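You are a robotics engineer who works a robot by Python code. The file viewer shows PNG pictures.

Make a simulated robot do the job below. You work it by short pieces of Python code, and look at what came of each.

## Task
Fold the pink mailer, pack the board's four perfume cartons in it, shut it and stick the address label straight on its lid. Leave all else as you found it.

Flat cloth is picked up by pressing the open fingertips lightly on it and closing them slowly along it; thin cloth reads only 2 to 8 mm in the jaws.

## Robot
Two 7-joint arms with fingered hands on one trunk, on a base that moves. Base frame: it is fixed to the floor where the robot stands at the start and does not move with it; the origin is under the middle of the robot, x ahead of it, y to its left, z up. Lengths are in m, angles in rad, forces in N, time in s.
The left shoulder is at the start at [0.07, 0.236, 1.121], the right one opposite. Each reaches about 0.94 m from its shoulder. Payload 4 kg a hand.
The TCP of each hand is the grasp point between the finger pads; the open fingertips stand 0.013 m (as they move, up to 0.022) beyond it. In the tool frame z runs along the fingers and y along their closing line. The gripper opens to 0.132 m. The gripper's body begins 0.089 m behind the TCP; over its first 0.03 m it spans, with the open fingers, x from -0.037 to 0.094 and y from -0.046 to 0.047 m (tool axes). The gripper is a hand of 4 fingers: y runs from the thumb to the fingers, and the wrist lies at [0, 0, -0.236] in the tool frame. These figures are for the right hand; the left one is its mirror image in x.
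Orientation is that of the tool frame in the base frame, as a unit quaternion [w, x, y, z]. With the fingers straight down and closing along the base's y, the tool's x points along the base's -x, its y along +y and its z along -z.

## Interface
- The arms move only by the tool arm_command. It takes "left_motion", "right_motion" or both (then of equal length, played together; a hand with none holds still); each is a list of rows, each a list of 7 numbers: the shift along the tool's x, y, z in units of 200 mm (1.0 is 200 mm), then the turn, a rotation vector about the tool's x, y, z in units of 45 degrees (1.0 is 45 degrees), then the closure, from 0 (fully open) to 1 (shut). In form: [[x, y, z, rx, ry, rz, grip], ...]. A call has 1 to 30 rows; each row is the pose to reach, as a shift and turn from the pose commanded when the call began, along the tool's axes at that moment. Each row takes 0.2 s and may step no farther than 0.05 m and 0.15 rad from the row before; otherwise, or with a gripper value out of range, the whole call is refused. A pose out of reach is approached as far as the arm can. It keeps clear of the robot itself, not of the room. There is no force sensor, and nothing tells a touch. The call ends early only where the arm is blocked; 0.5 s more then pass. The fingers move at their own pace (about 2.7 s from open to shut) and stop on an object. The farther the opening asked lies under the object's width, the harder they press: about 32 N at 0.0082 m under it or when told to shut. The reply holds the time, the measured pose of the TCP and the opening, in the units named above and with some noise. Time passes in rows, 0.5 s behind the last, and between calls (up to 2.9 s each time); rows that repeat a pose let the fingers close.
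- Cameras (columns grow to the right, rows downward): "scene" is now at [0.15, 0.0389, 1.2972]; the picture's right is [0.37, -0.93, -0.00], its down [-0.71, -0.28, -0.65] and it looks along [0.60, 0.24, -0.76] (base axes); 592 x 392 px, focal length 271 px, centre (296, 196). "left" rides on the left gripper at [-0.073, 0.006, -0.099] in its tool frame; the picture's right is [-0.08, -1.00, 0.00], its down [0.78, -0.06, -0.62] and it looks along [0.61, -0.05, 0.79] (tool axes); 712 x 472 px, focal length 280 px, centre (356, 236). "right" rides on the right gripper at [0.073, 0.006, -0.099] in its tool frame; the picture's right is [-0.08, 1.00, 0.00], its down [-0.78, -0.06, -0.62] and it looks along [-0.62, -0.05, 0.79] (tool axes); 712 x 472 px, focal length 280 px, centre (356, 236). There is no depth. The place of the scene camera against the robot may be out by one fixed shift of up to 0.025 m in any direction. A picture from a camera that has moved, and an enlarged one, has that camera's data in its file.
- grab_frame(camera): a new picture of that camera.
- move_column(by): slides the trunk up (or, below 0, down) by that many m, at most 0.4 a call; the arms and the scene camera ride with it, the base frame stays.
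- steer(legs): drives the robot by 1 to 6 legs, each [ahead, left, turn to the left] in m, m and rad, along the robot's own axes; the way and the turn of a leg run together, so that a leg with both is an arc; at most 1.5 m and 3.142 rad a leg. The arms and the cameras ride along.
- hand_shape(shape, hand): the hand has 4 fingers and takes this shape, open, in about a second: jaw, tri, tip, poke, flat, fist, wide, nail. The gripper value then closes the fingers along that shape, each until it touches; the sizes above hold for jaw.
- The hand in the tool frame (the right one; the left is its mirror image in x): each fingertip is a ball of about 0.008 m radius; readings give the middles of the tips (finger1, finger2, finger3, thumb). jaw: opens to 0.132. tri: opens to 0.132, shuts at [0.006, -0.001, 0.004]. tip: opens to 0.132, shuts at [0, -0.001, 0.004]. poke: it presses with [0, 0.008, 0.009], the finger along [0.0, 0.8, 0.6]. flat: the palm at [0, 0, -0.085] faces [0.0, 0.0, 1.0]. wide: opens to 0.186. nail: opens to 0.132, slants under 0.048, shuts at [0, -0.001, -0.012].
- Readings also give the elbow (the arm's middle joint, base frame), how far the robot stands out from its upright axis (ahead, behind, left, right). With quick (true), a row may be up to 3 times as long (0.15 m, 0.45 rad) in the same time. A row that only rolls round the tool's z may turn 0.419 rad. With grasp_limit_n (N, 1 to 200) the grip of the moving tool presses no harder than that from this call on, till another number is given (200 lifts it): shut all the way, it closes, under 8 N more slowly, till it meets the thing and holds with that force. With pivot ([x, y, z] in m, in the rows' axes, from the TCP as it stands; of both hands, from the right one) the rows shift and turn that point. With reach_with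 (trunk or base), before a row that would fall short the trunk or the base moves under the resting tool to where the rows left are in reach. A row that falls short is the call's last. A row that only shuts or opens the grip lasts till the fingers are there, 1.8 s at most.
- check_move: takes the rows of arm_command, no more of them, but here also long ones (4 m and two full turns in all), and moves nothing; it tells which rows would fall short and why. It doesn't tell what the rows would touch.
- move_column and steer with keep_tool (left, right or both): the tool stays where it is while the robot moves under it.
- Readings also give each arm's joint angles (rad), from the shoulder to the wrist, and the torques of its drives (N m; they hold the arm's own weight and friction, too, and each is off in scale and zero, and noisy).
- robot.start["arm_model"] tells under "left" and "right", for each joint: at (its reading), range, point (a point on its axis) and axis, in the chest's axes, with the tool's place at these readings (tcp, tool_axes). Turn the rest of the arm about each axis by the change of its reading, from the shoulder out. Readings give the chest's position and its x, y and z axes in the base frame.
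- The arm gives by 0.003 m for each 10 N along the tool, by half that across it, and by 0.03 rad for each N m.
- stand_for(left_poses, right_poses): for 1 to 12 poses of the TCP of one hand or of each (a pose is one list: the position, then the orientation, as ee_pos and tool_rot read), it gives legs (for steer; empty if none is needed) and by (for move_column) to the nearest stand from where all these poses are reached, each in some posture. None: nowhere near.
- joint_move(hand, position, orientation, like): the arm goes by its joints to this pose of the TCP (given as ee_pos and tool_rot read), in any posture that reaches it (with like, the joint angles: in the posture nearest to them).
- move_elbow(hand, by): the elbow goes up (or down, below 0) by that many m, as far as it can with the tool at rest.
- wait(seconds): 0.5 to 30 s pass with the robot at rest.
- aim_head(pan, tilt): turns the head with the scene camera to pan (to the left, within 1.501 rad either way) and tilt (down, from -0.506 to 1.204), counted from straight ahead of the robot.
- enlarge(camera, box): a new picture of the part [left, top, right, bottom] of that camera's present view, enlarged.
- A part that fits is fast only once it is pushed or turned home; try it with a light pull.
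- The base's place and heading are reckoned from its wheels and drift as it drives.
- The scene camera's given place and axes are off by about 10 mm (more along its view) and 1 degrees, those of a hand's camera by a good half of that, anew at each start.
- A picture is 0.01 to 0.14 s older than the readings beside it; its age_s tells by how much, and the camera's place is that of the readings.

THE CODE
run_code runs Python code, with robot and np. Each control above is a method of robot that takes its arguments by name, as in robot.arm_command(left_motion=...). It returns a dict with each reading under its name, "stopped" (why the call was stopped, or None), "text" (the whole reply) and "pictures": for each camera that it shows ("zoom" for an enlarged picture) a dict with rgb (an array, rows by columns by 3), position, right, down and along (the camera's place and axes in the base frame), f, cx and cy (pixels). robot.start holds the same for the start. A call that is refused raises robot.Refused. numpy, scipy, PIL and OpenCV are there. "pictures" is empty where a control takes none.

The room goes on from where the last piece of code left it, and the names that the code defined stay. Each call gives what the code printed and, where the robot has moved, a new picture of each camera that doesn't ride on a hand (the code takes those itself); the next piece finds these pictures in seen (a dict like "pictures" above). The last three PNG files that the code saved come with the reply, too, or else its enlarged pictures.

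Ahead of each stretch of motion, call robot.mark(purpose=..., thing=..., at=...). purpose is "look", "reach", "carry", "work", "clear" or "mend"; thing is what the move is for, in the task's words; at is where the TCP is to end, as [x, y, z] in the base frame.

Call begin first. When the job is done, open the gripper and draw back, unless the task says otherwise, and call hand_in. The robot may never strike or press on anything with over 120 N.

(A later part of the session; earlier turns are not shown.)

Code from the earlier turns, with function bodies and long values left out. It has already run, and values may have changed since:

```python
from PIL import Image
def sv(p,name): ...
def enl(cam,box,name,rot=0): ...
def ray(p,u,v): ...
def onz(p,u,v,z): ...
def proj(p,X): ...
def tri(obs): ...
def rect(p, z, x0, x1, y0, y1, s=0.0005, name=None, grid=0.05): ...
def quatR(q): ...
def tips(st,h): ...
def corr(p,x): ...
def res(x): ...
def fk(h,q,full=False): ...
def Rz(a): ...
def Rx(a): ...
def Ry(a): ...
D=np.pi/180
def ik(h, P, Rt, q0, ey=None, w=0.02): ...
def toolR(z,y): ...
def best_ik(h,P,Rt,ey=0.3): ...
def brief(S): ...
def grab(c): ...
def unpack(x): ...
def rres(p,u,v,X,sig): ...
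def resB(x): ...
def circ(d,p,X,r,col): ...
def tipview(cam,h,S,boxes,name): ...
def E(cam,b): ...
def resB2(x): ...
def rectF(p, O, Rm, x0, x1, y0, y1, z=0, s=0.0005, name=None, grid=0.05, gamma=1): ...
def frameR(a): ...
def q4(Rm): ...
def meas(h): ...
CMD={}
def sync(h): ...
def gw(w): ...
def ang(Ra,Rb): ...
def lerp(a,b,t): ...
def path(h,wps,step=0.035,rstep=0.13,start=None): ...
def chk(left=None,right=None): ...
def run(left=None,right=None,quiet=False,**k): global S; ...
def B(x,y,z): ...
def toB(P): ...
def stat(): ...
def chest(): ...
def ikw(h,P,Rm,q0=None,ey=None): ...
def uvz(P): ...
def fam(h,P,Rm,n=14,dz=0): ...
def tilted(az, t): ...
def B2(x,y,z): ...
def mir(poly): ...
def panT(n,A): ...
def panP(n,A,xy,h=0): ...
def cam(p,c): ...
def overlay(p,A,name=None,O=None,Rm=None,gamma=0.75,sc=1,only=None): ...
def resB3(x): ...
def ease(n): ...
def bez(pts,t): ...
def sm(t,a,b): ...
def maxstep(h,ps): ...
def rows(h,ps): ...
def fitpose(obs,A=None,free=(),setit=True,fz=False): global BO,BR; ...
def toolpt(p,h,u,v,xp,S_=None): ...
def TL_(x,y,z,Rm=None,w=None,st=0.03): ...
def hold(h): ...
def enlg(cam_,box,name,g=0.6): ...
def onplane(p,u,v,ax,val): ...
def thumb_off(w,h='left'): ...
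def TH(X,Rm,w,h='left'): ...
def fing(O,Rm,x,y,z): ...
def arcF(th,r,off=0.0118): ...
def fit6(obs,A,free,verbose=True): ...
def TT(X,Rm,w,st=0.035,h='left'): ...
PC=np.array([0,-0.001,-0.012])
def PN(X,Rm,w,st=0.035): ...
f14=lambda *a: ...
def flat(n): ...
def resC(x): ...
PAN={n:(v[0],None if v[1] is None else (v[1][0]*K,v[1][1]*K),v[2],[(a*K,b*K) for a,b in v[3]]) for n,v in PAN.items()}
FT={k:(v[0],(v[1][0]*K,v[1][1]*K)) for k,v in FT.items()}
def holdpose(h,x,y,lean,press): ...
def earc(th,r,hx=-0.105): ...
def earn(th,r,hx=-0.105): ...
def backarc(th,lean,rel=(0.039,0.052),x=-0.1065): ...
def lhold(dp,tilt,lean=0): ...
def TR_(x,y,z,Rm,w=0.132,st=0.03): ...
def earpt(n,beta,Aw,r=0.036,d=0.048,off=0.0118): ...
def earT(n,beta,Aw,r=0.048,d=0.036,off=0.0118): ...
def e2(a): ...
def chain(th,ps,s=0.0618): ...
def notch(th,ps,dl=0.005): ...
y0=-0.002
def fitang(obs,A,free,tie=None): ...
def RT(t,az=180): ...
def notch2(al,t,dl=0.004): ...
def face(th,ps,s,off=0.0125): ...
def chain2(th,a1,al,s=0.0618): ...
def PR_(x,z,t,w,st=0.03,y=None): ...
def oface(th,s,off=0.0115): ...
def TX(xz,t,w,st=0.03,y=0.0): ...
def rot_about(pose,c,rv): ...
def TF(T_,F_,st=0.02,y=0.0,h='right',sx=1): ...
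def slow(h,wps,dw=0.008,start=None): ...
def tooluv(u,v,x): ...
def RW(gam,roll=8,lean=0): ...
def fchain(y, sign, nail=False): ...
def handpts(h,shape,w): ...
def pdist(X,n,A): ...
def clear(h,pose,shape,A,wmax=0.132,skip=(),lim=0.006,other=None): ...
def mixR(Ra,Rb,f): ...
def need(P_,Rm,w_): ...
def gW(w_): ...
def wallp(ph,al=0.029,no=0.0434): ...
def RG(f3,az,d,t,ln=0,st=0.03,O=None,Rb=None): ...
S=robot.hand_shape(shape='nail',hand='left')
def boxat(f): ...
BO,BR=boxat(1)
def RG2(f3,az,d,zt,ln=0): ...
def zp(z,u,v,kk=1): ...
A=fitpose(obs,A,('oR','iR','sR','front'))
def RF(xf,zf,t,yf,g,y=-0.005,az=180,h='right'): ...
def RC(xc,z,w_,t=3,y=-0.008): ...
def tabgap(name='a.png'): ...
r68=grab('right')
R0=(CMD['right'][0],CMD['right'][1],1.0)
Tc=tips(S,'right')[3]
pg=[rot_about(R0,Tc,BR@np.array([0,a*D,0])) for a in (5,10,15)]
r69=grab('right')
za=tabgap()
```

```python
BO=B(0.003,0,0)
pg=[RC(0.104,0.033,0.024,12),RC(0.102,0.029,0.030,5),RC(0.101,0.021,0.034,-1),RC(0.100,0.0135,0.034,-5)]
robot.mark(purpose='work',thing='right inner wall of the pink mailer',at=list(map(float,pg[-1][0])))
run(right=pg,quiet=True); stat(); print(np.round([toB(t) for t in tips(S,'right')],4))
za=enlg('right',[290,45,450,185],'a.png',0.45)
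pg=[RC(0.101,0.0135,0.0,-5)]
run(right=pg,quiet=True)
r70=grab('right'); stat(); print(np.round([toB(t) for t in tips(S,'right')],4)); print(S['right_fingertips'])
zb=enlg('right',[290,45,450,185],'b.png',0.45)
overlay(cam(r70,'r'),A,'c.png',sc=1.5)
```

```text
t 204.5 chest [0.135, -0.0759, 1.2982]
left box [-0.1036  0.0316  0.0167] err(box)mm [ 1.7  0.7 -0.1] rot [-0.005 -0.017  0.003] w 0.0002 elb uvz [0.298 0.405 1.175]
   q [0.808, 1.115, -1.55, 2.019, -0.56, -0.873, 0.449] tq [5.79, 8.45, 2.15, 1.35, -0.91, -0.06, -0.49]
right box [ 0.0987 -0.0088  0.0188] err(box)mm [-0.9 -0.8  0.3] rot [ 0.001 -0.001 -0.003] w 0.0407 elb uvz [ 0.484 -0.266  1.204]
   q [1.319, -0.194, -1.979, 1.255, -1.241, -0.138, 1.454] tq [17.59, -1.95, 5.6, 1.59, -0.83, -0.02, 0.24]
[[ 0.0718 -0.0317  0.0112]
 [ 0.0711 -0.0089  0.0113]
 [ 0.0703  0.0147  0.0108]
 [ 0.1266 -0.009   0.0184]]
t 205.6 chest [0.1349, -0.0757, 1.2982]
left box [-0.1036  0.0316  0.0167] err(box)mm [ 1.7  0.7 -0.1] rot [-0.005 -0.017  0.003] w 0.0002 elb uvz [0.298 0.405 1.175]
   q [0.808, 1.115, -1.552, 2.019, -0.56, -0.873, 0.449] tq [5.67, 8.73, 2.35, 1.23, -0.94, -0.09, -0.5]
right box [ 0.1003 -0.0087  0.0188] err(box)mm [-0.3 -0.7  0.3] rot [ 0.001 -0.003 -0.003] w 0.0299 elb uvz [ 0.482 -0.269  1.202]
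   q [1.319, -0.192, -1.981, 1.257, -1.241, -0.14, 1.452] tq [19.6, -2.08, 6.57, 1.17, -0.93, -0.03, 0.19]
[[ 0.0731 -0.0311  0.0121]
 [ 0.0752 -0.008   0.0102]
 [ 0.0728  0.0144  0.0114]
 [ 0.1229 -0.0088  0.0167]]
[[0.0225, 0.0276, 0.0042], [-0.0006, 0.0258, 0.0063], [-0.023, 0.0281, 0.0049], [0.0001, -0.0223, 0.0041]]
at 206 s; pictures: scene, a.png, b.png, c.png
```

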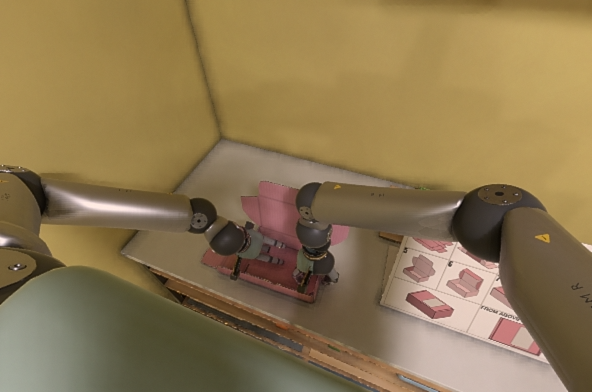

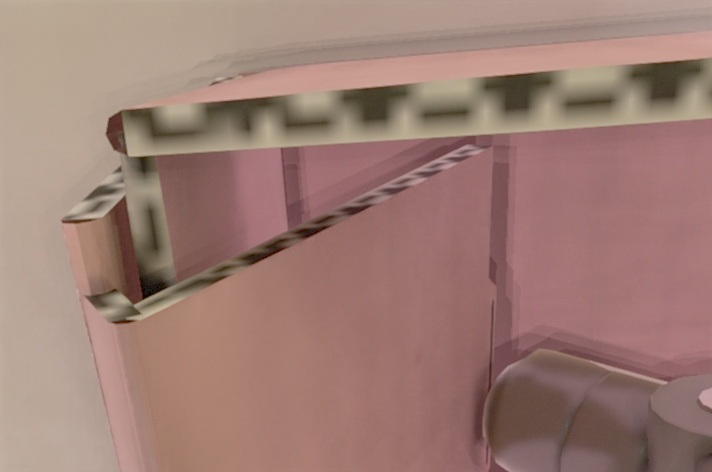

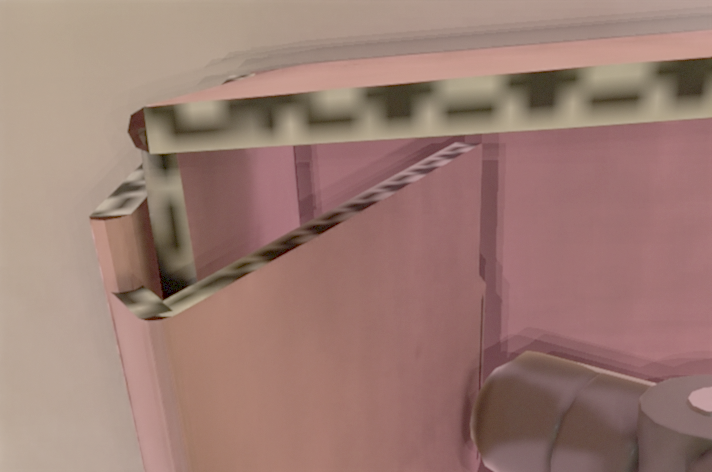

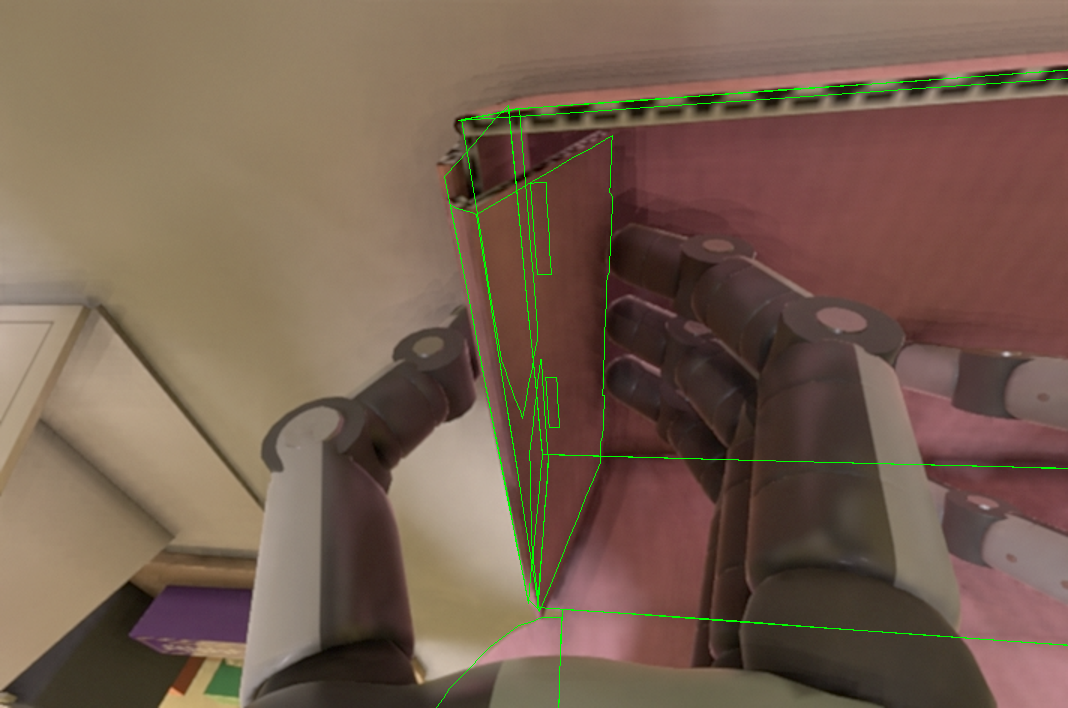

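```python
S=robot.wait(seconds=2.5)
r70=grab('right'); stat(); print(np.round([toB(t) for t in tips(S,'right')],4)); print(S['right_fingertips'])
zb=enlg('right',[290,45,450,185],'b.png',0.45)
overlay(cam(r70,'r'),A,'c.png',sc=1.5)
```

```text
t 208.5 chest [0.1352, -0.0758, 1.2982]
left box [-0.104   0.0324  0.0181] err(box)mm [1.3 1.6 1.3] rot [-0.006 -0.021  0.004] w 0.0002 elb uvz [0.295 0.407 1.175]
   q [0.808, 1.124, -1.552, 2.019, -0.553, -0.86, 0.44] tq [5.39, 5.59, 2.48, 2.82, -0.61, 0.62, -0.42]
right box [ 0.1042 -0.0092  0.0168] err(box)mm [ 3.7 -1.2 -1.7] rot [-0.002 -0.008 -0.003] w 0.0171 elb uvz [ 0.483 -0.266  1.202]
   q [1.316, -0.188, -1.984, 1.257, -1.241, -0.141, 1.45] tq [21.14, -5.34, 10.83, 2.05, 1.49, -0.02, 0.26]
[[ 0.0865 -0.0317  0.0116]
 [ 0.0869 -0.0093  0.0111]
 [ 0.0873  0.0134  0.0111]
 [ 0.111  -0.0093  0.0168]]
[[0.0225, 0.0181, 0.0035], [0.0001, 0.0178, 0.004], [-0.0226, 0.0174, 0.004], [0.0001, -0.0068, 0.0006]]
at 208 s; pictures: scene, b.png, c.png
```

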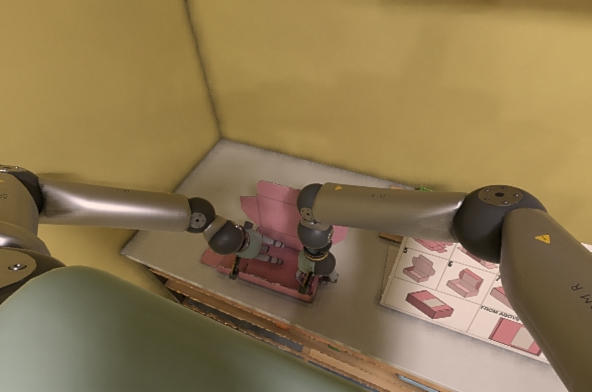

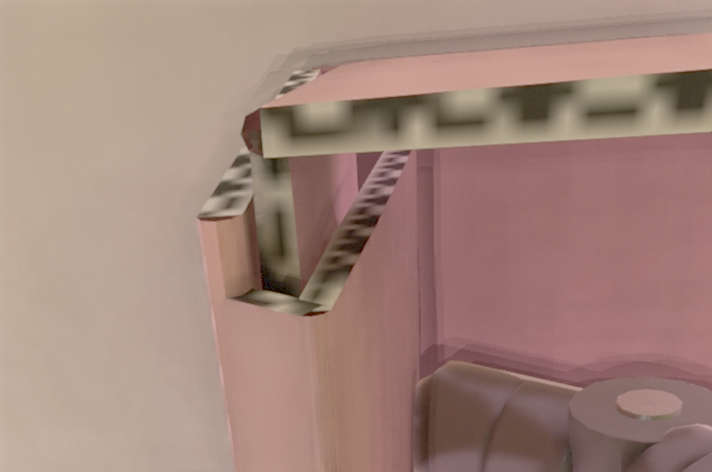

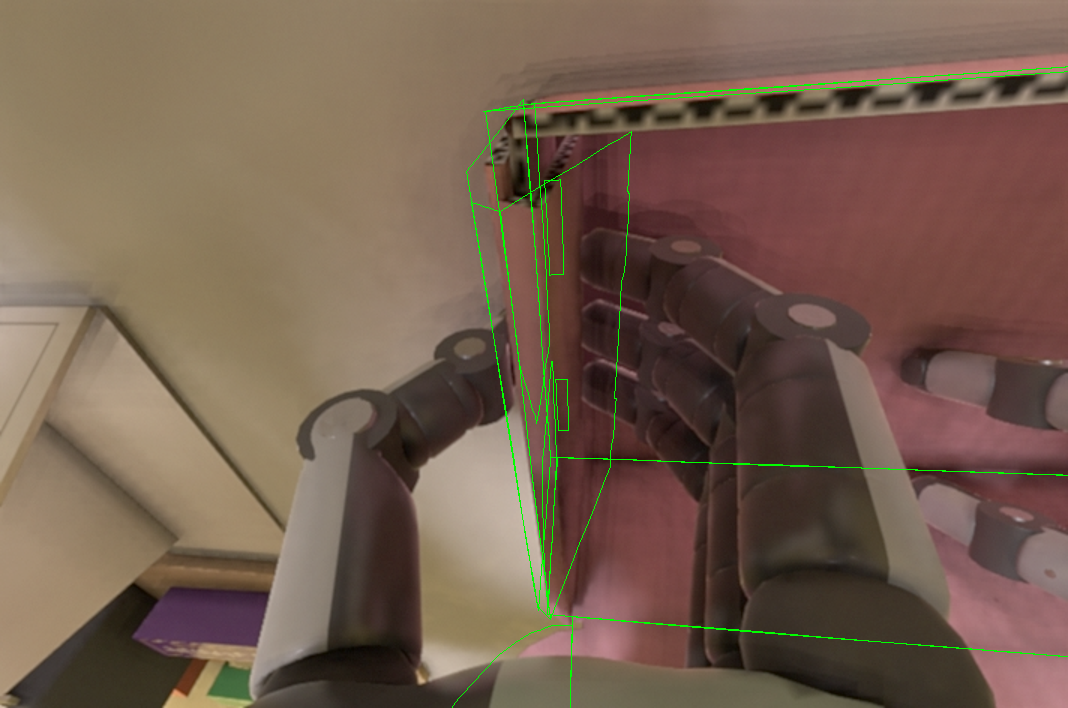

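```python
pg=[RC(0.106,0.0145,0.0,-2),RC(0.110,0.0155,0.0,2),RC(0.112,0.016,0.0,5),RC(0.112,0.016,0.0,5)]
run(right=pg,quiet=True)
r71=grab('right'); stat(); print(np.round([toB(t) for t in tips(S,'right')],4)); print(S['right_fingertips'])
zb=enlg('right',[290,45,450,185],'b.png',0.45)
overlay(cam(r71,'r'),A,'c.png',sc=1.5)
```

```text
t 209.4 chest [0.1383, -0.0768, 1.2993]
left box [-0.1033  0.032   0.0177] err(box)mm [2.  1.1 0.9] rot [-0.006 -0.031  0.004] w 0.0002 elb uvz [0.296 0.409 1.177]
   q [0.805, 1.122, -1.552, 2.018, -0.543, -0.855, 0.44] tq [6.25, 8.5, 2.55, 1.22, -1.03, -0.29, -0.73]
right box [ 0.112  -0.009   0.0189] err(box)mm [-0.4 -1.  -2.1] rot [ 0.001 -0.006 -0.003] w 0.0142 elb uvz [ 0.498 -0.334  1.204]
   q [1.319, 0.002, -1.96, 1.457, -1.073, -0.197, 1.41] tq [20.63, -2.56, 9.17, 2.65, -0.08, 0.16, 0.22]
[[ 0.0938 -0.0311  0.0163]
 [ 0.0938 -0.0086  0.0153]
 [ 0.0944  0.0136  0.0164]
 [ 0.1152 -0.0091  0.0189]]
[[0.0221, 0.0179, 0.004], [-0.0004, 0.0178, 0.0051], [-0.0226, 0.0174, 0.004], [0.0001, -0.0032, -0.0003]]
at 209 s; pictures: scene, b.png, c.png
```

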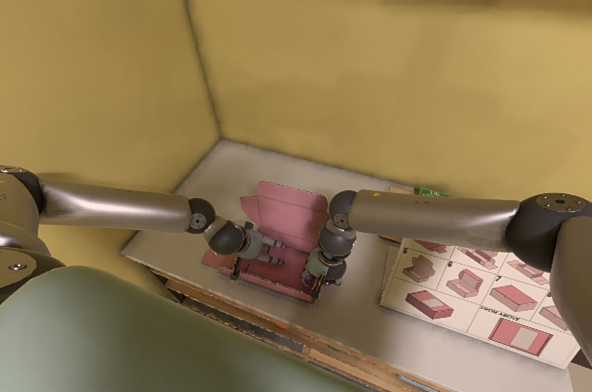

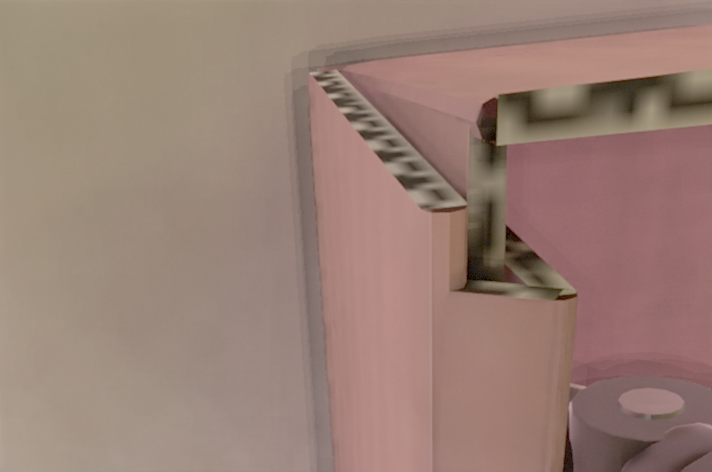

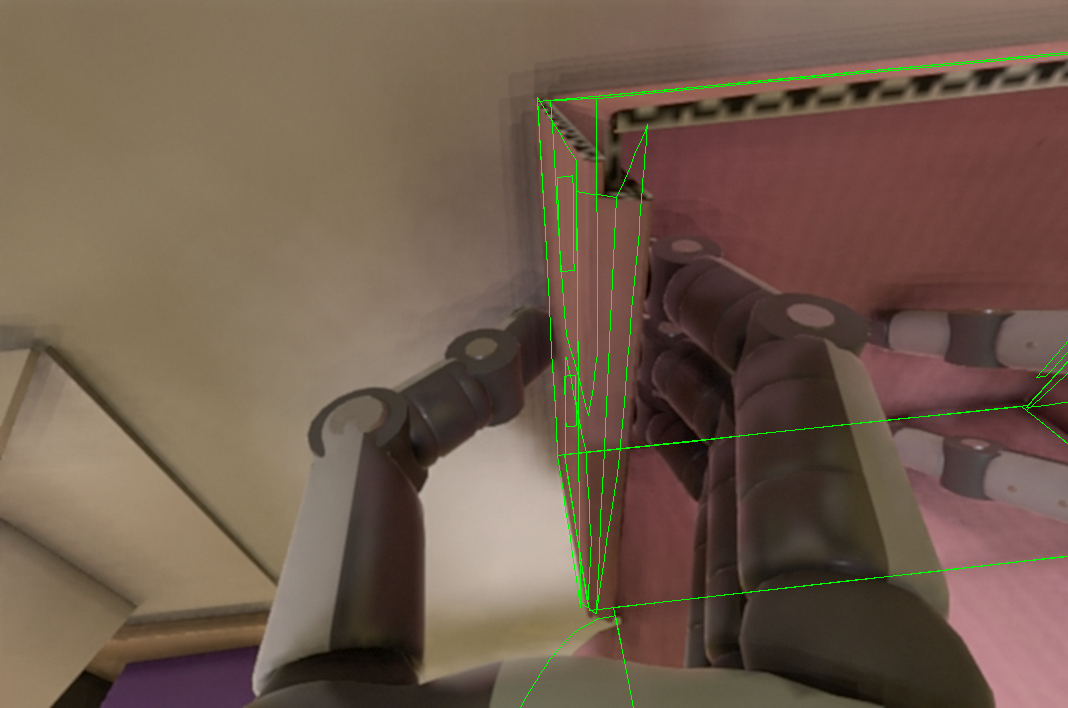

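```python
pg=[RC(0.112,0.014,0.0,1),RC(0.112,0.012,0.0,-3),RC(0.112,0.012,0.0,-3)]
run(right=pg,quiet=True); print(np.round([toB(t) for t in tips(S,'right')],4))
za=enlg('right',[290,45,450,185],'a.png',0.45)
robot.mark(purpose='clear',thing='right side wall of the pink mailer',at=list(map(float,pg[-1][0])))
pg=[RC(0.108,0.014,0.022,-3),RC(0.103,0.018,0.034,-5),RC(0.098,0.024,0.044,-7)]
run(right=pg,quiet=True)
r72=grab('right'); stat(); print(np.round([toB(t) for t in tips(S,'right')],4)); print(S['right_fingertips'])
zb=enlg('right',[260,45,460,245],'b.png',0.45)
A.update(oR=90,sR=90,iR=90,front=88)
overlay(cam(r72,'r'),A,'c.png',sc=1.5)
```

```text
[[ 0.0933 -0.0323  0.0111]
 [ 0.0935 -0.0082  0.012 ]
 [ 0.0934  0.0136  0.0114]
 [ 0.1147 -0.0097  0.0162]]
t 211.3 chest [0.1358, -0.0759, 1.3002]
left box [-0.1041  0.0318  0.0172] err(box)mm [1.2 0.9 0.4] rot [-0.005 -0.018  0.001] w 0.0002 elb uvz [0.296 0.408 1.179]
   q [0.806, 1.119, -1.553, 2.016, -0.552, -0.866, 0.438] tq [5.83, 5.86, 2.33, 1.72, -0.74, 0.45, -0.4]
right box [ 0.0982 -0.0088  0.0283] err(box)mm [ 0.8 -0.8 -0.7] rot [ 0.001  0.001 -0.004] w 0.0243 elb uvz [ 0.482 -0.255  1.208]
   q [1.333, -0.229, -1.983, 1.225, -1.281, -0.117, 1.466] tq [19.41, -4.18, 8.53, 1.3, 0.36, 0.12, 0.3]
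[[ 0.075  -0.0324  0.0221]
 [ 0.0753 -0.0086  0.0215]
 [ 0.0762  0.0149  0.0215]
 [ 0.1136 -0.0085  0.0274]]
[[0.0237, 0.0236, 0.0034], [-0.0001, 0.0235, 0.004], [-0.0236, 0.0227, 0.0041], [-0.0003, -0.0152, 0.0027]]
at 211 s; pictures: scene, a.png, b.png, c.png
```

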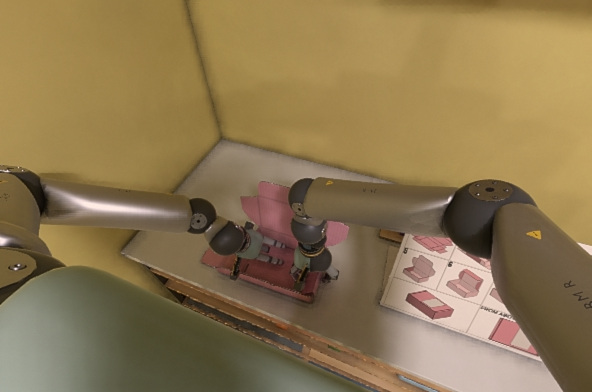

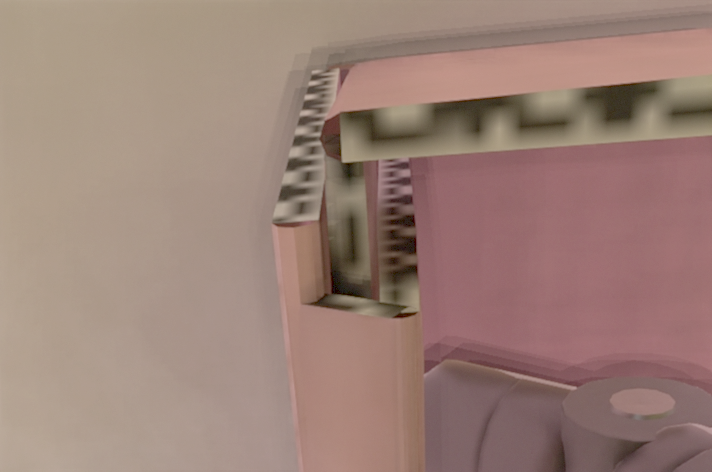

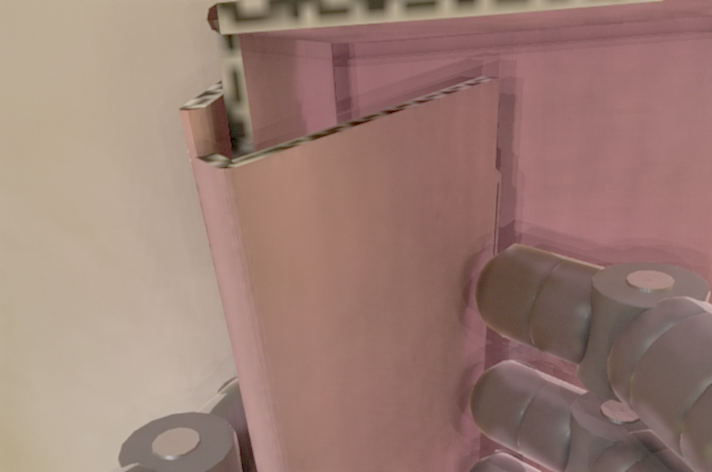

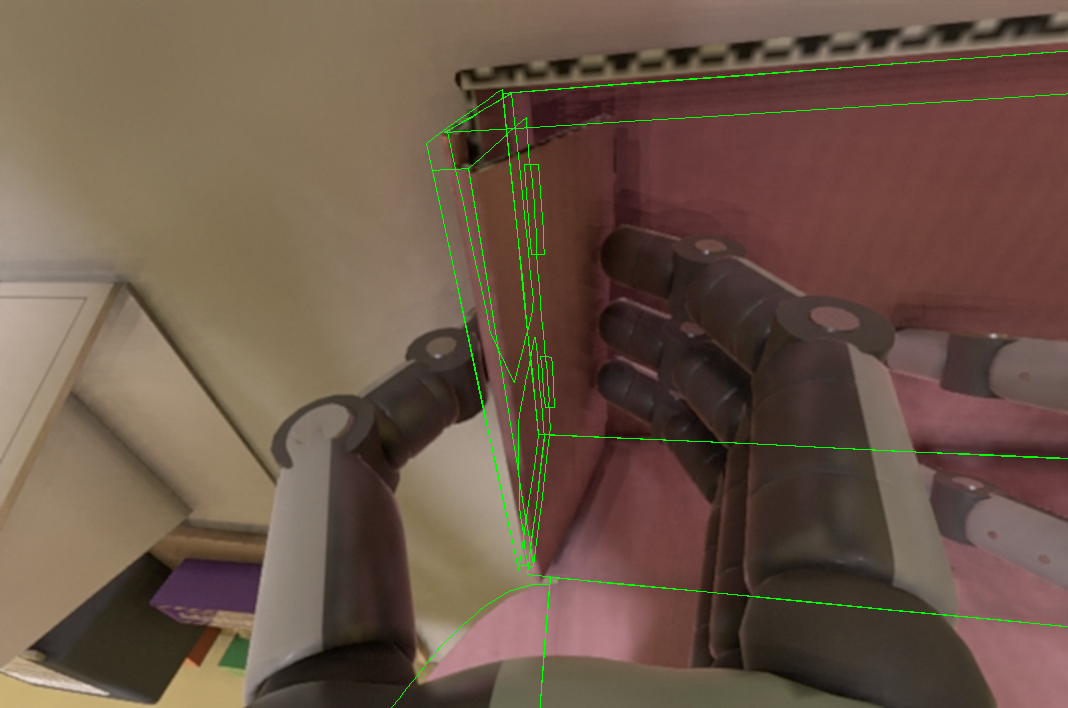

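```python
robot.mark(purpose='work',thing='right inner wall of the pink mailer',at=list(map(float,B(0.112,-0.008,0.02))))
pg=[RC(0.102,0.019,0.02,-7),RC(0.106,0.016,0.0,-7),RC(0.108,0.015,0.0,-7)]
run(right=pg,quiet=True); S=robot.wait(seconds=2.0)
print(np.round([toB(t) for t in tips(S,'right')],4))
pg=[RC(0.111,0.016,0.0,-2),RC(0.113,0.017,0.0,4),RC(0.114,0.018,0.0,9),RC(0.114,0.019,0.0,14),RC(0.114,0.019,0.0,14),RC(0.114,0.018,0.0,7),RC(0.113,0.017,0.0,0)]
run(right=pg,quiet=True)
r73=grab('right'); stat(); print(np.round([toB(t) for t in tips(S,'right')],4)); print(S['right_fingertips'])
za=enlg('right',[330,50,450,150],'a.png',0.45); zb=enlg('right',[350,360,470,440],'b.png',0.45)
overlay(cam(r73,'r'),A,'c.png',sc=1.5)
```

```text
[[ 0.0876 -0.0318  0.0088]
 [ 0.0882 -0.0097  0.0089]
 [ 0.0884  0.0136  0.0091]
 [ 0.1112 -0.0096  0.0162]]
t 216.5 chest [0.1361, -0.0753, 1.2993]
left box [-0.1045  0.0321  0.0175] err(box)mm [0.8 1.2 0.7] rot [-0.006 -0.028 -0.001] w 0.0002 elb uvz [0.297 0.407 1.176]
   q [0.806, 1.124, -1.552, 2.018, -0.548, -0.853, 0.436] tq [5.96, 6.18, 2.28, 1.72, -0.91, 0.17, -0.38]
right box [ 0.1123 -0.0089  0.0197] err(box)mm [-0.7 -0.9 -2.3] rot [ 0.001  0.006 -0.001] w 0.0109 elb uvz [ 0.493 -0.311  1.205]
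   q [1.326, -0.065, -1.967, 1.401, -1.15, -0.183, 1.442] tq [21.11, -3.39, 10.21, 3.03, 1.08, 0.23, 0.2]
[[ 0.0905 -0.0324  0.0149]
 [ 0.0903 -0.0088  0.0164]
 [ 0.0901  0.0142  0.0166]
 [ 0.1109 -0.0085  0.0187]]
[[0.0235, 0.0217, 0.0049], [-0.0001, 0.0219, 0.0034], [-0.0231, 0.0222, 0.0033], [-0.0004, 0.0014, 0.001]]
at 217 s; pictures: scene, a.png, b.png, c.png
```

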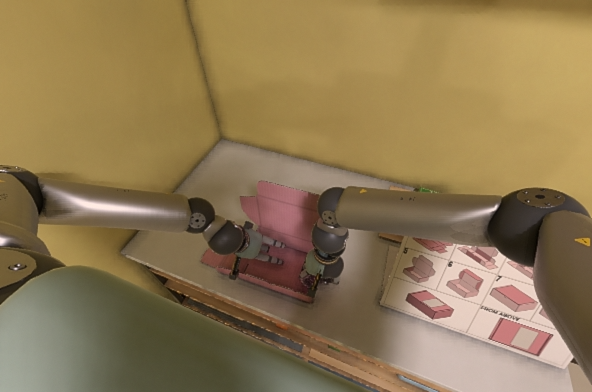

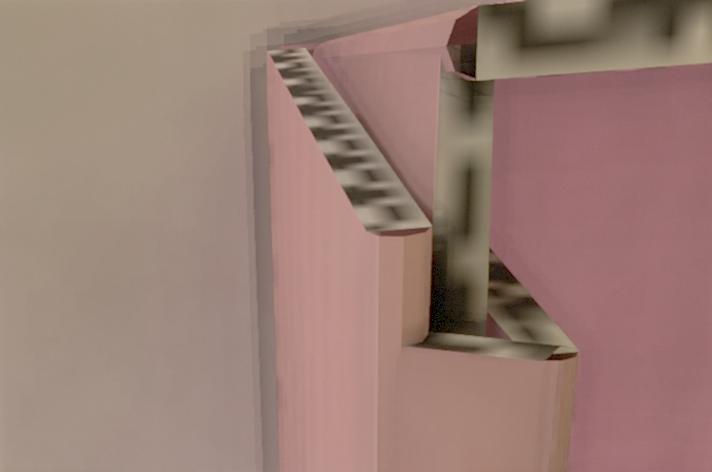

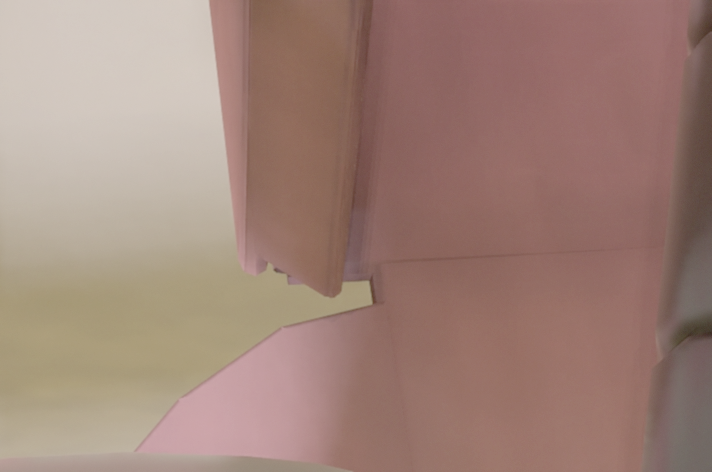

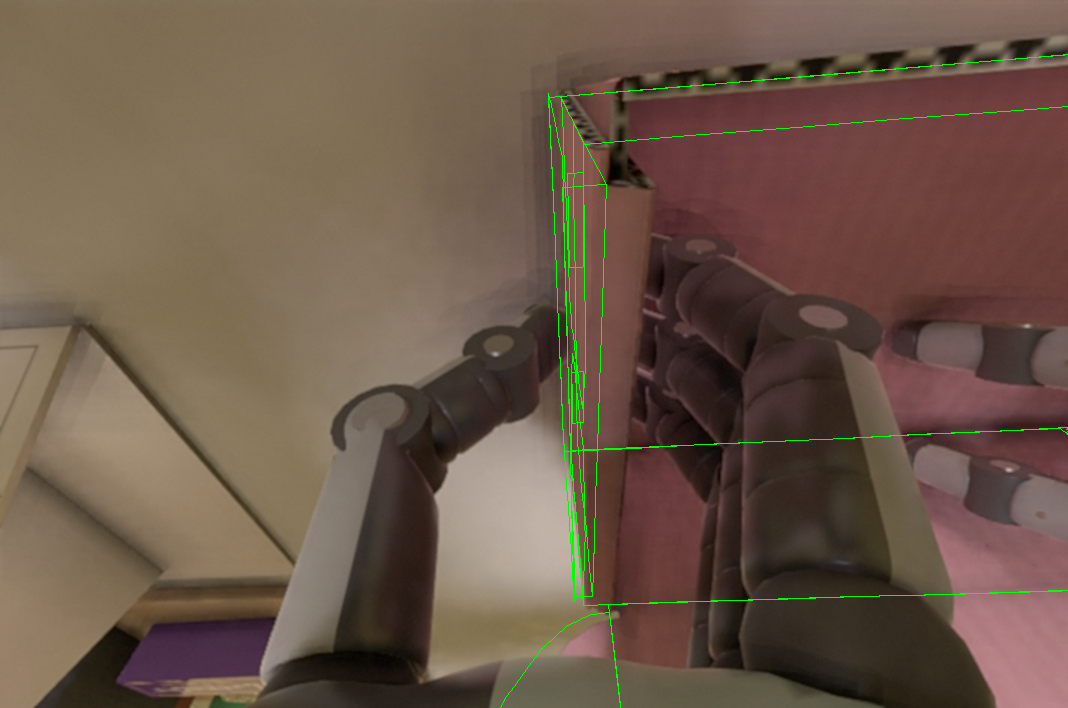

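```python
import inspect
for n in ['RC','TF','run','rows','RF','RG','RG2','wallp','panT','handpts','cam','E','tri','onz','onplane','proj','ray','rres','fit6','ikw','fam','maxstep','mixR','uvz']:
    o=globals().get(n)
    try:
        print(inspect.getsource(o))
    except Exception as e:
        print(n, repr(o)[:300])
print(PAN); print(A); print(PC, y0); stat()
ps=grab('scene'); pr=grab('right'); pl=grab('left')
Image.fromarray(pr['rgb']).resize((1068,708),Image.BICUBIC).save('r.png'); Image.fromarray(pl['rgb']).resize((1068,708),Image.BICUBIC).save('l.png'); Image.fromarray(ps['rgb']).resize((1184,784),Image.BICUBIC).save('s.png')
```

```text
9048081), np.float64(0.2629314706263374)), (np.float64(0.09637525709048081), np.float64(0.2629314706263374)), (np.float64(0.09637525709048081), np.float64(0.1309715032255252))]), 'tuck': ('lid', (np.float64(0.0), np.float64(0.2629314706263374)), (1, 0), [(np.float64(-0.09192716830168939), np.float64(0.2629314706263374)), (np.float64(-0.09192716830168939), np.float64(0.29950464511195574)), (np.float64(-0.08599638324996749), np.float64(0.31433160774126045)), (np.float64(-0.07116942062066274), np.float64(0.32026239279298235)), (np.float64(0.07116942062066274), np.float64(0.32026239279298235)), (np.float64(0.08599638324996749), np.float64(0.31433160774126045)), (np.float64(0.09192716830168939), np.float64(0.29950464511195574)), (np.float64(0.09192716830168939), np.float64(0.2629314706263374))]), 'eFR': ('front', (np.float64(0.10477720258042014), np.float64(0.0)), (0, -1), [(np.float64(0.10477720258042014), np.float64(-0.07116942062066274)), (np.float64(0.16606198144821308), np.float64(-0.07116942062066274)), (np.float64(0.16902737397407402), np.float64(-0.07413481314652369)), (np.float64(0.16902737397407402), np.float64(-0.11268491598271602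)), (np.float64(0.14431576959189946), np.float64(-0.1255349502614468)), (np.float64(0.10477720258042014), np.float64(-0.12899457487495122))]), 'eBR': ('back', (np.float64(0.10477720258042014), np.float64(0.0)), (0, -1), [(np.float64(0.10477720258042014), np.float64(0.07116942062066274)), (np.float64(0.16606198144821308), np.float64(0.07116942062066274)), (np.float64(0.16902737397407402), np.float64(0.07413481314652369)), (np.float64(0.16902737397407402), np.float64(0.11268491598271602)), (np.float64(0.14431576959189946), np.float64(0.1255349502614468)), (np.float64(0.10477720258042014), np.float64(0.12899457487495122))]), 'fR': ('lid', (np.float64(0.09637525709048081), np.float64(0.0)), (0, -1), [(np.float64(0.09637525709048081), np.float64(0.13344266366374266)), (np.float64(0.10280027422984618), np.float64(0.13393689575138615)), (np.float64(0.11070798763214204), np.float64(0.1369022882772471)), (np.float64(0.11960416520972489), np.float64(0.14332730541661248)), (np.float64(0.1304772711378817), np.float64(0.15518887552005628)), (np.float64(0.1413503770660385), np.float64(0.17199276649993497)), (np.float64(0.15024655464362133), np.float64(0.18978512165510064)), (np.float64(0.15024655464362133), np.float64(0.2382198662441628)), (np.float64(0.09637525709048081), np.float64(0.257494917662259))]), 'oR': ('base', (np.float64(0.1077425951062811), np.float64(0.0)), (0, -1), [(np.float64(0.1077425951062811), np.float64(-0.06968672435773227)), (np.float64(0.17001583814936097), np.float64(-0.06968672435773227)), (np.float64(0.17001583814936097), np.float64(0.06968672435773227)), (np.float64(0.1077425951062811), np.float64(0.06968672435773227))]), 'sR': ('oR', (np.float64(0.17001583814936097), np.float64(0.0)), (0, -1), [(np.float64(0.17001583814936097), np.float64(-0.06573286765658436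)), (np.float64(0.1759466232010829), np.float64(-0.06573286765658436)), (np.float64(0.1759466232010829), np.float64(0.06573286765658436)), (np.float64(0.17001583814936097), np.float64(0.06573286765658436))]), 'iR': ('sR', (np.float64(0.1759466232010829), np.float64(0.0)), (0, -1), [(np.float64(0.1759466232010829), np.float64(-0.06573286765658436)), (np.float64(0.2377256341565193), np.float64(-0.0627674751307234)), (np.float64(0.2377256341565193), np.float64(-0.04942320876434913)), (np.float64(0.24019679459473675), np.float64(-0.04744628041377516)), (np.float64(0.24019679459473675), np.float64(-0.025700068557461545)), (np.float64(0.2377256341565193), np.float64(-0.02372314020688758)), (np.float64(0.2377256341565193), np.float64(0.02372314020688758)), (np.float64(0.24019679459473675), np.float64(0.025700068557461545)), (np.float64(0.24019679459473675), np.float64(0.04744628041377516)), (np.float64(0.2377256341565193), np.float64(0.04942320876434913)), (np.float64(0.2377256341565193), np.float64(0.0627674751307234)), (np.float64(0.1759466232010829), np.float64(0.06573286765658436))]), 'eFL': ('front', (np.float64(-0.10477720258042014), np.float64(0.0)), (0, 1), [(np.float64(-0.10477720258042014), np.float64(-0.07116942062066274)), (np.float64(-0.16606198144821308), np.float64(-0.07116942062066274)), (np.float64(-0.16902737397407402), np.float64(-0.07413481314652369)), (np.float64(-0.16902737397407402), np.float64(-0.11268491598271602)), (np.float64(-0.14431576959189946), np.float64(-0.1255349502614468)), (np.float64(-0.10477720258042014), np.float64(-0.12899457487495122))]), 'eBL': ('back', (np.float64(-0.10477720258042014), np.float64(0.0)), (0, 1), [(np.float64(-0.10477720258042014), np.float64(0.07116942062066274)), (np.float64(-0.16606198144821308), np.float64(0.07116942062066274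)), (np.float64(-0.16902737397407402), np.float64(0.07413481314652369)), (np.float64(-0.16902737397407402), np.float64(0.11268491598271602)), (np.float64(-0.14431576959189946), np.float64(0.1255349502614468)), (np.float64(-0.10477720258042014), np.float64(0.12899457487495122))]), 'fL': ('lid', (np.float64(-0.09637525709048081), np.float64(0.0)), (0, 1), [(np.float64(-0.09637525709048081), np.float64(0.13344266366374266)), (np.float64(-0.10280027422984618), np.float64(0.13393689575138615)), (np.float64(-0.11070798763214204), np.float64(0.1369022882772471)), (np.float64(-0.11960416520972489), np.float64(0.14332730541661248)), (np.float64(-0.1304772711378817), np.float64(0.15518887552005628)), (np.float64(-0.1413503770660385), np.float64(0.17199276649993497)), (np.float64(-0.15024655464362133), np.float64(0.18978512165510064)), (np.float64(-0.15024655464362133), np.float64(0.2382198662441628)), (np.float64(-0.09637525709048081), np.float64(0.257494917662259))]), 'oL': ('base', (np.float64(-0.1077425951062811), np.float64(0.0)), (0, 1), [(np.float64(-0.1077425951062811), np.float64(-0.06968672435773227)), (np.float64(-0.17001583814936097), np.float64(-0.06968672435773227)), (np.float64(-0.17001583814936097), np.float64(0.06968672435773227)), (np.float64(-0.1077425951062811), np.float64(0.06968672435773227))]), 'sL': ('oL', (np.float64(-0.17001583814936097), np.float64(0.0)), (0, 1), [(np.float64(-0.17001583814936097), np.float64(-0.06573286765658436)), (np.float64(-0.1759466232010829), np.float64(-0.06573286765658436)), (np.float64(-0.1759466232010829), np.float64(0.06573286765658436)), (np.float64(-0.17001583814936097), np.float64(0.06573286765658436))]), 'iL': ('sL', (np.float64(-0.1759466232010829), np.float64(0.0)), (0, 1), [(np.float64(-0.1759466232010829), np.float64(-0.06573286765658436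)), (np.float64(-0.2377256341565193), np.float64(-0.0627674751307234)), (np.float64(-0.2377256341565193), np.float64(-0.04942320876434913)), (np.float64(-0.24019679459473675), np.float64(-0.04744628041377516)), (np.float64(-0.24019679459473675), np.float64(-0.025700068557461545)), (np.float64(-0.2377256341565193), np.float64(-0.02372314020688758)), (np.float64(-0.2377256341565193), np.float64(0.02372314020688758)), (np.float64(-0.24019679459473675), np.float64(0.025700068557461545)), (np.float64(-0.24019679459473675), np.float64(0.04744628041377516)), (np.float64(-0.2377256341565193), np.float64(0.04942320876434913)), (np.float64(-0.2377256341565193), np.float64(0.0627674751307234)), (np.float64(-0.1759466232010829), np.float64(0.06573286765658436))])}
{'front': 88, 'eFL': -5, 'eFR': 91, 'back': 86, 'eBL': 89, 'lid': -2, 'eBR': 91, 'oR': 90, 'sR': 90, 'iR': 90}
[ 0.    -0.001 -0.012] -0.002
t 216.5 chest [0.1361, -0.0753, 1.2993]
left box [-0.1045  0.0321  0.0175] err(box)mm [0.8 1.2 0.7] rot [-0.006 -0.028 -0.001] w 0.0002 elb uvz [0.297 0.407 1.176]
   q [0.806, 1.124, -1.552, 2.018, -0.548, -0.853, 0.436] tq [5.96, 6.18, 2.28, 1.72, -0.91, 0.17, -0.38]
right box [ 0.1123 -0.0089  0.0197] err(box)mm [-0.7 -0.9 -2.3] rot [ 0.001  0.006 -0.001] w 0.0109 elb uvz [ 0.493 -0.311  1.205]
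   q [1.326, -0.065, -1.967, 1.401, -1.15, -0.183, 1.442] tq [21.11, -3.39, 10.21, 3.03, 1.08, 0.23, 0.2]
at 217 s; pictures: r.png, l.png, s.png
```

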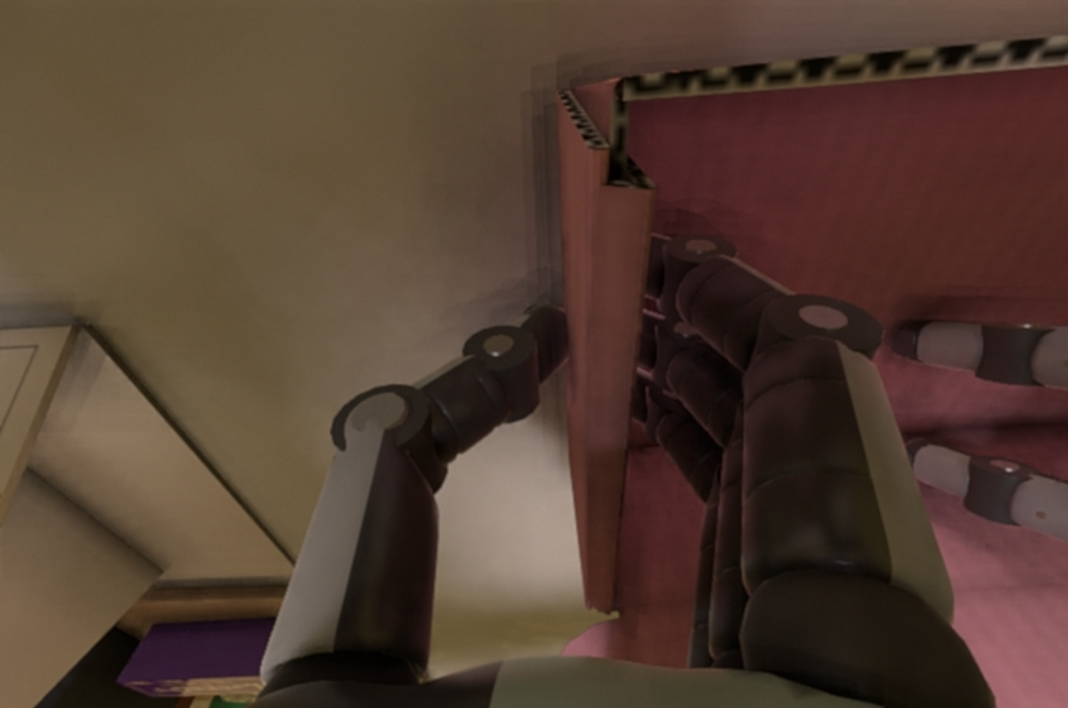

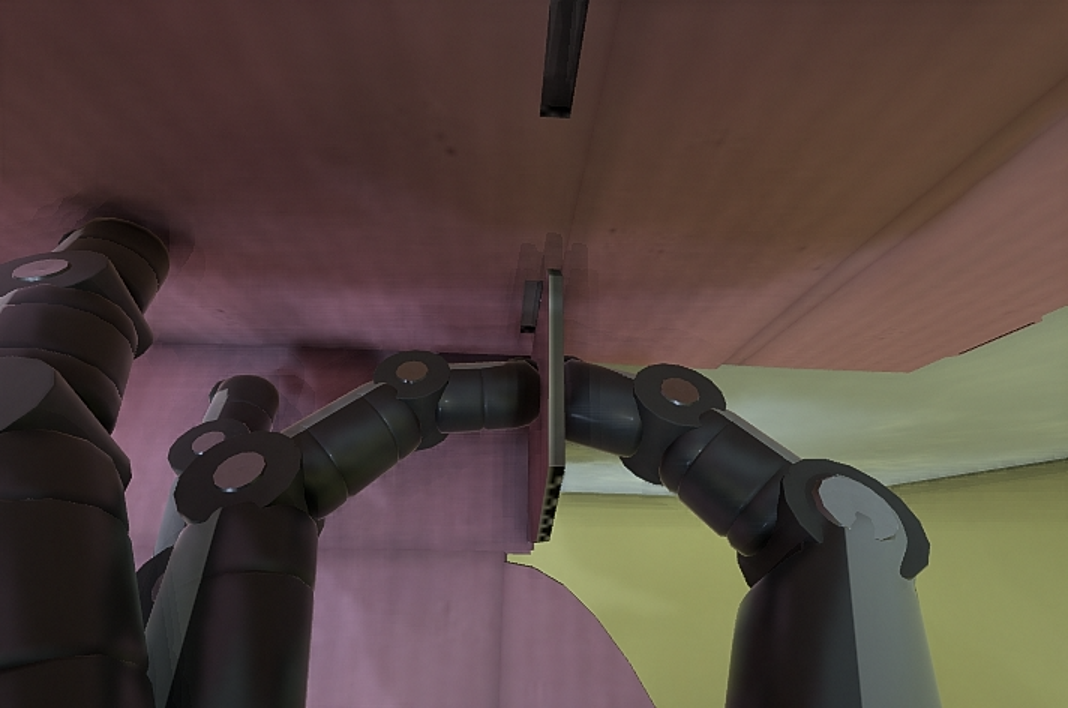

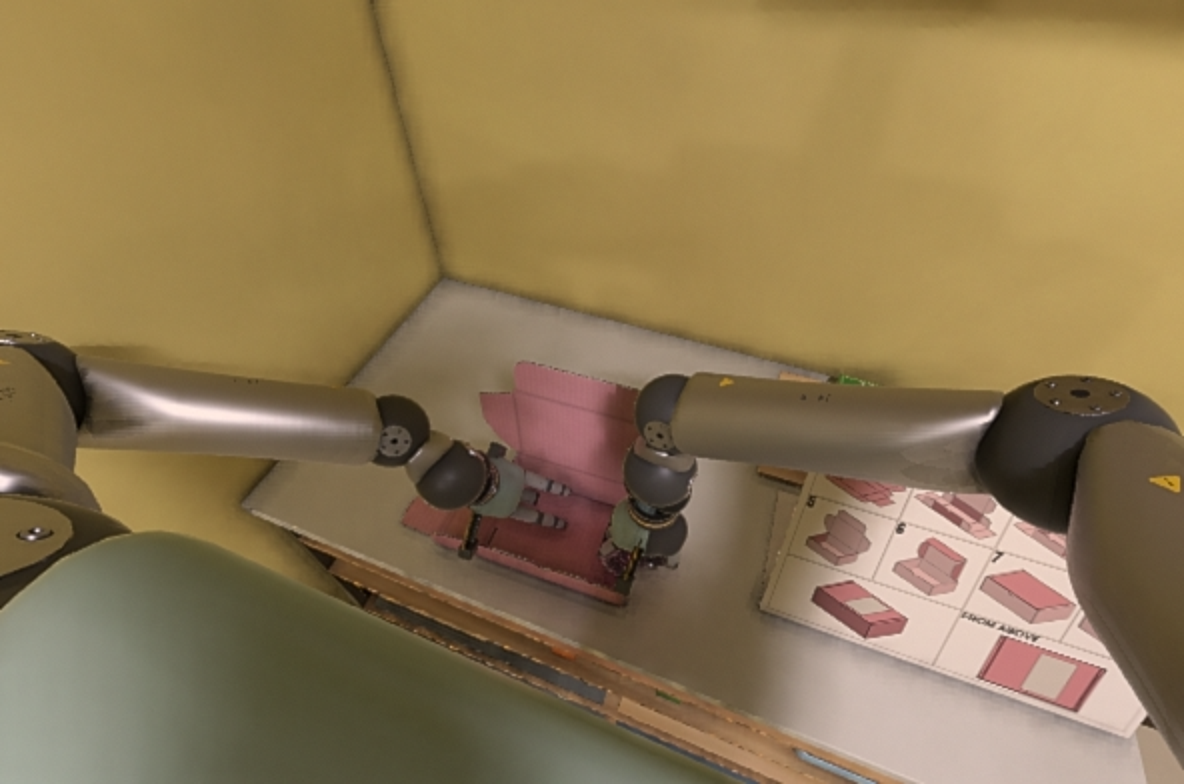

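```python
print({k_:(v[0],np.round(v[1],4).tolist()) for k_,v in FT.items()})
print(np.round([toB(t) for t in tips(S,'right')],4)); print(np.round([toB(t) for t in tips(S,'left')],4))
```

```text
{'sFR': ('base', [0.1015, -0.0361]), 'sBR': ('base', [0.1015, 0.0361]), 'sFL': ('base', [-0.1015, -0.0361]), 'sBL': ('base', [-0.1015, 0.0361]), 'iFR': ('iR', [0.2373, -0.0624]), 'iBR': ('iR', [0.2373, 0.0624]), 'iFL': ('iL', [-0.2373, -0.0624]), 'iBL': ('iL', [-0.2373, 0.0624]), 'cFR': ('base', [0.1065, -0.0697]), 'cFL': ('base', [-0.1065, -0.0697]), 'cBR': ('base', [0.1065, 0.0697]), 'cBL': ('base', [-0.1065, 0.0697]), 'fR': ('fR', [0.1508, 0.2374]), 'fL': ('fL', [-0.1508, 0.2374]), 'wFR': ('front', [0.105, -0.1299]), 'wFL': ('front', [-0.105, -0.1299]), 'eFL1': ('eFL', [-0.1692, -0.1125]), 'eFL2': ('eFL', [-0.1443, -0.1254]), 'nR': ('front', [0.0109, -0.1304]), 'nL': ('front', [-0.0109, -0.1304]), 'eFL0': ('eFL', [-0.1677, -0.0727]), 'eFR1': ('eFR', [0.1692, -0.1125]), 'eFR2': ('eFR', [0.1443, -0.1254]), 'eBR1': ('eBR', [0.169, 0.1125]), 'eBR2': ('eBR', [0.1443, 0.1255]), 'hR': ('back', [0.0975, 0.131]), 'hL': ('back', [-0.0975, 0.131]), 'lidL': ('lid', [-0.0965, 0.263]), 'lidR': ('lid', [0.0965, 0.263]), 'eBL1': ('eBL', [-0.169, 0.1125]), 'eBL2': ('eBL', [-0.1443, 0.1255])}
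[[ 0.0905 -0.0324  0.0149]
 [ 0.0903 -0.0088  0.0164]
 [ 0.0901  0.0142  0.0166]
 [ 0.1109 -0.0085  0.0187]]
[[-0.0177  0.0115  0.0066]
 [-0.1014  0.0274  0.0275]
 [-0.0267  0.0548  0.0239]
 [-0.1163  0.0275  0.0281]]
at 217 s; pictures: none, as the robot has not moved
```

```python
pz0=enlg('right',[340,20,500,140],'z0.png')
robot.mark(purpose='work',thing='pink mailer: press right inner wall tabs home',at=[float(x) for x in RC(0.115,0.009,0,-12)[0]])
ps=[RC(0.113+0.002*f,0.017-0.008*f,0,-12*f) for f in ease(6)]
print(maxstep('right',ps)); print(clear('right',RC(0.104,0.014,0.004,-12),'jaw',A,other=('left',(*CMD['left'],1),'nail',0.132)))
run(right=ps+[ps[-1]])
print(np.round([toB(t) for t in tips(S,'right')],4))
pz1=enlg('right',[340,20,500,140],'z1.png')
pr=grab('right'); Image.fromarray(pr['rgb']).resize((1068,708),Image.BICUBIC).save('r.png')
```

```text
(np.float64(0.0019722235654178115), np.float64(0.05042062283539175))
[('base', 'f2_2', 4), ('eFR', 'th2', -1), ('eBR', 'f3_2', 2), ('oR', 'th2', -5), ('iR', 'f2_2', -3)]
t 218.2 chest [0.1351, -0.0766, 1.3]
left box [-0.1039  0.032   0.0173] err(box)mm [1.5 1.2 0.5] rot [-0.004 -0.018  0.001] w 0.0002 elb uvz [0.297 0.408 1.176]
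   q [0.808, 1.117, -1.552, 2.012, -0.555, -0.864, 0.44] tq [5.14, 6.67, 1.94, 2.61, -1.15, 0.2, -0.3]
right box [ 0.1105 -0.0077  0.019 ] err(box)mm [-3.4  0.3  5.1] rot [ 0.004  0.01  -0.001] w 0.0104 elb uvz [ 0.475 -0.237  1.203]
   q [1.314, -0.278, -2.023, 1.147, -1.325, -0.105, 1.45] tq [14.51, -3.08, 5.09, 1.37, 0.69, 0.03, 0.21]
[[ 0.0911 -0.0308  0.011 ]
 [ 0.0903 -0.0072  0.0121]
 [ 0.0907  0.0159  0.0115]
 [ 0.1106 -0.0078  0.0174]]
at 218 s; pictures: scene, z0.png, z1.png, r.png
```

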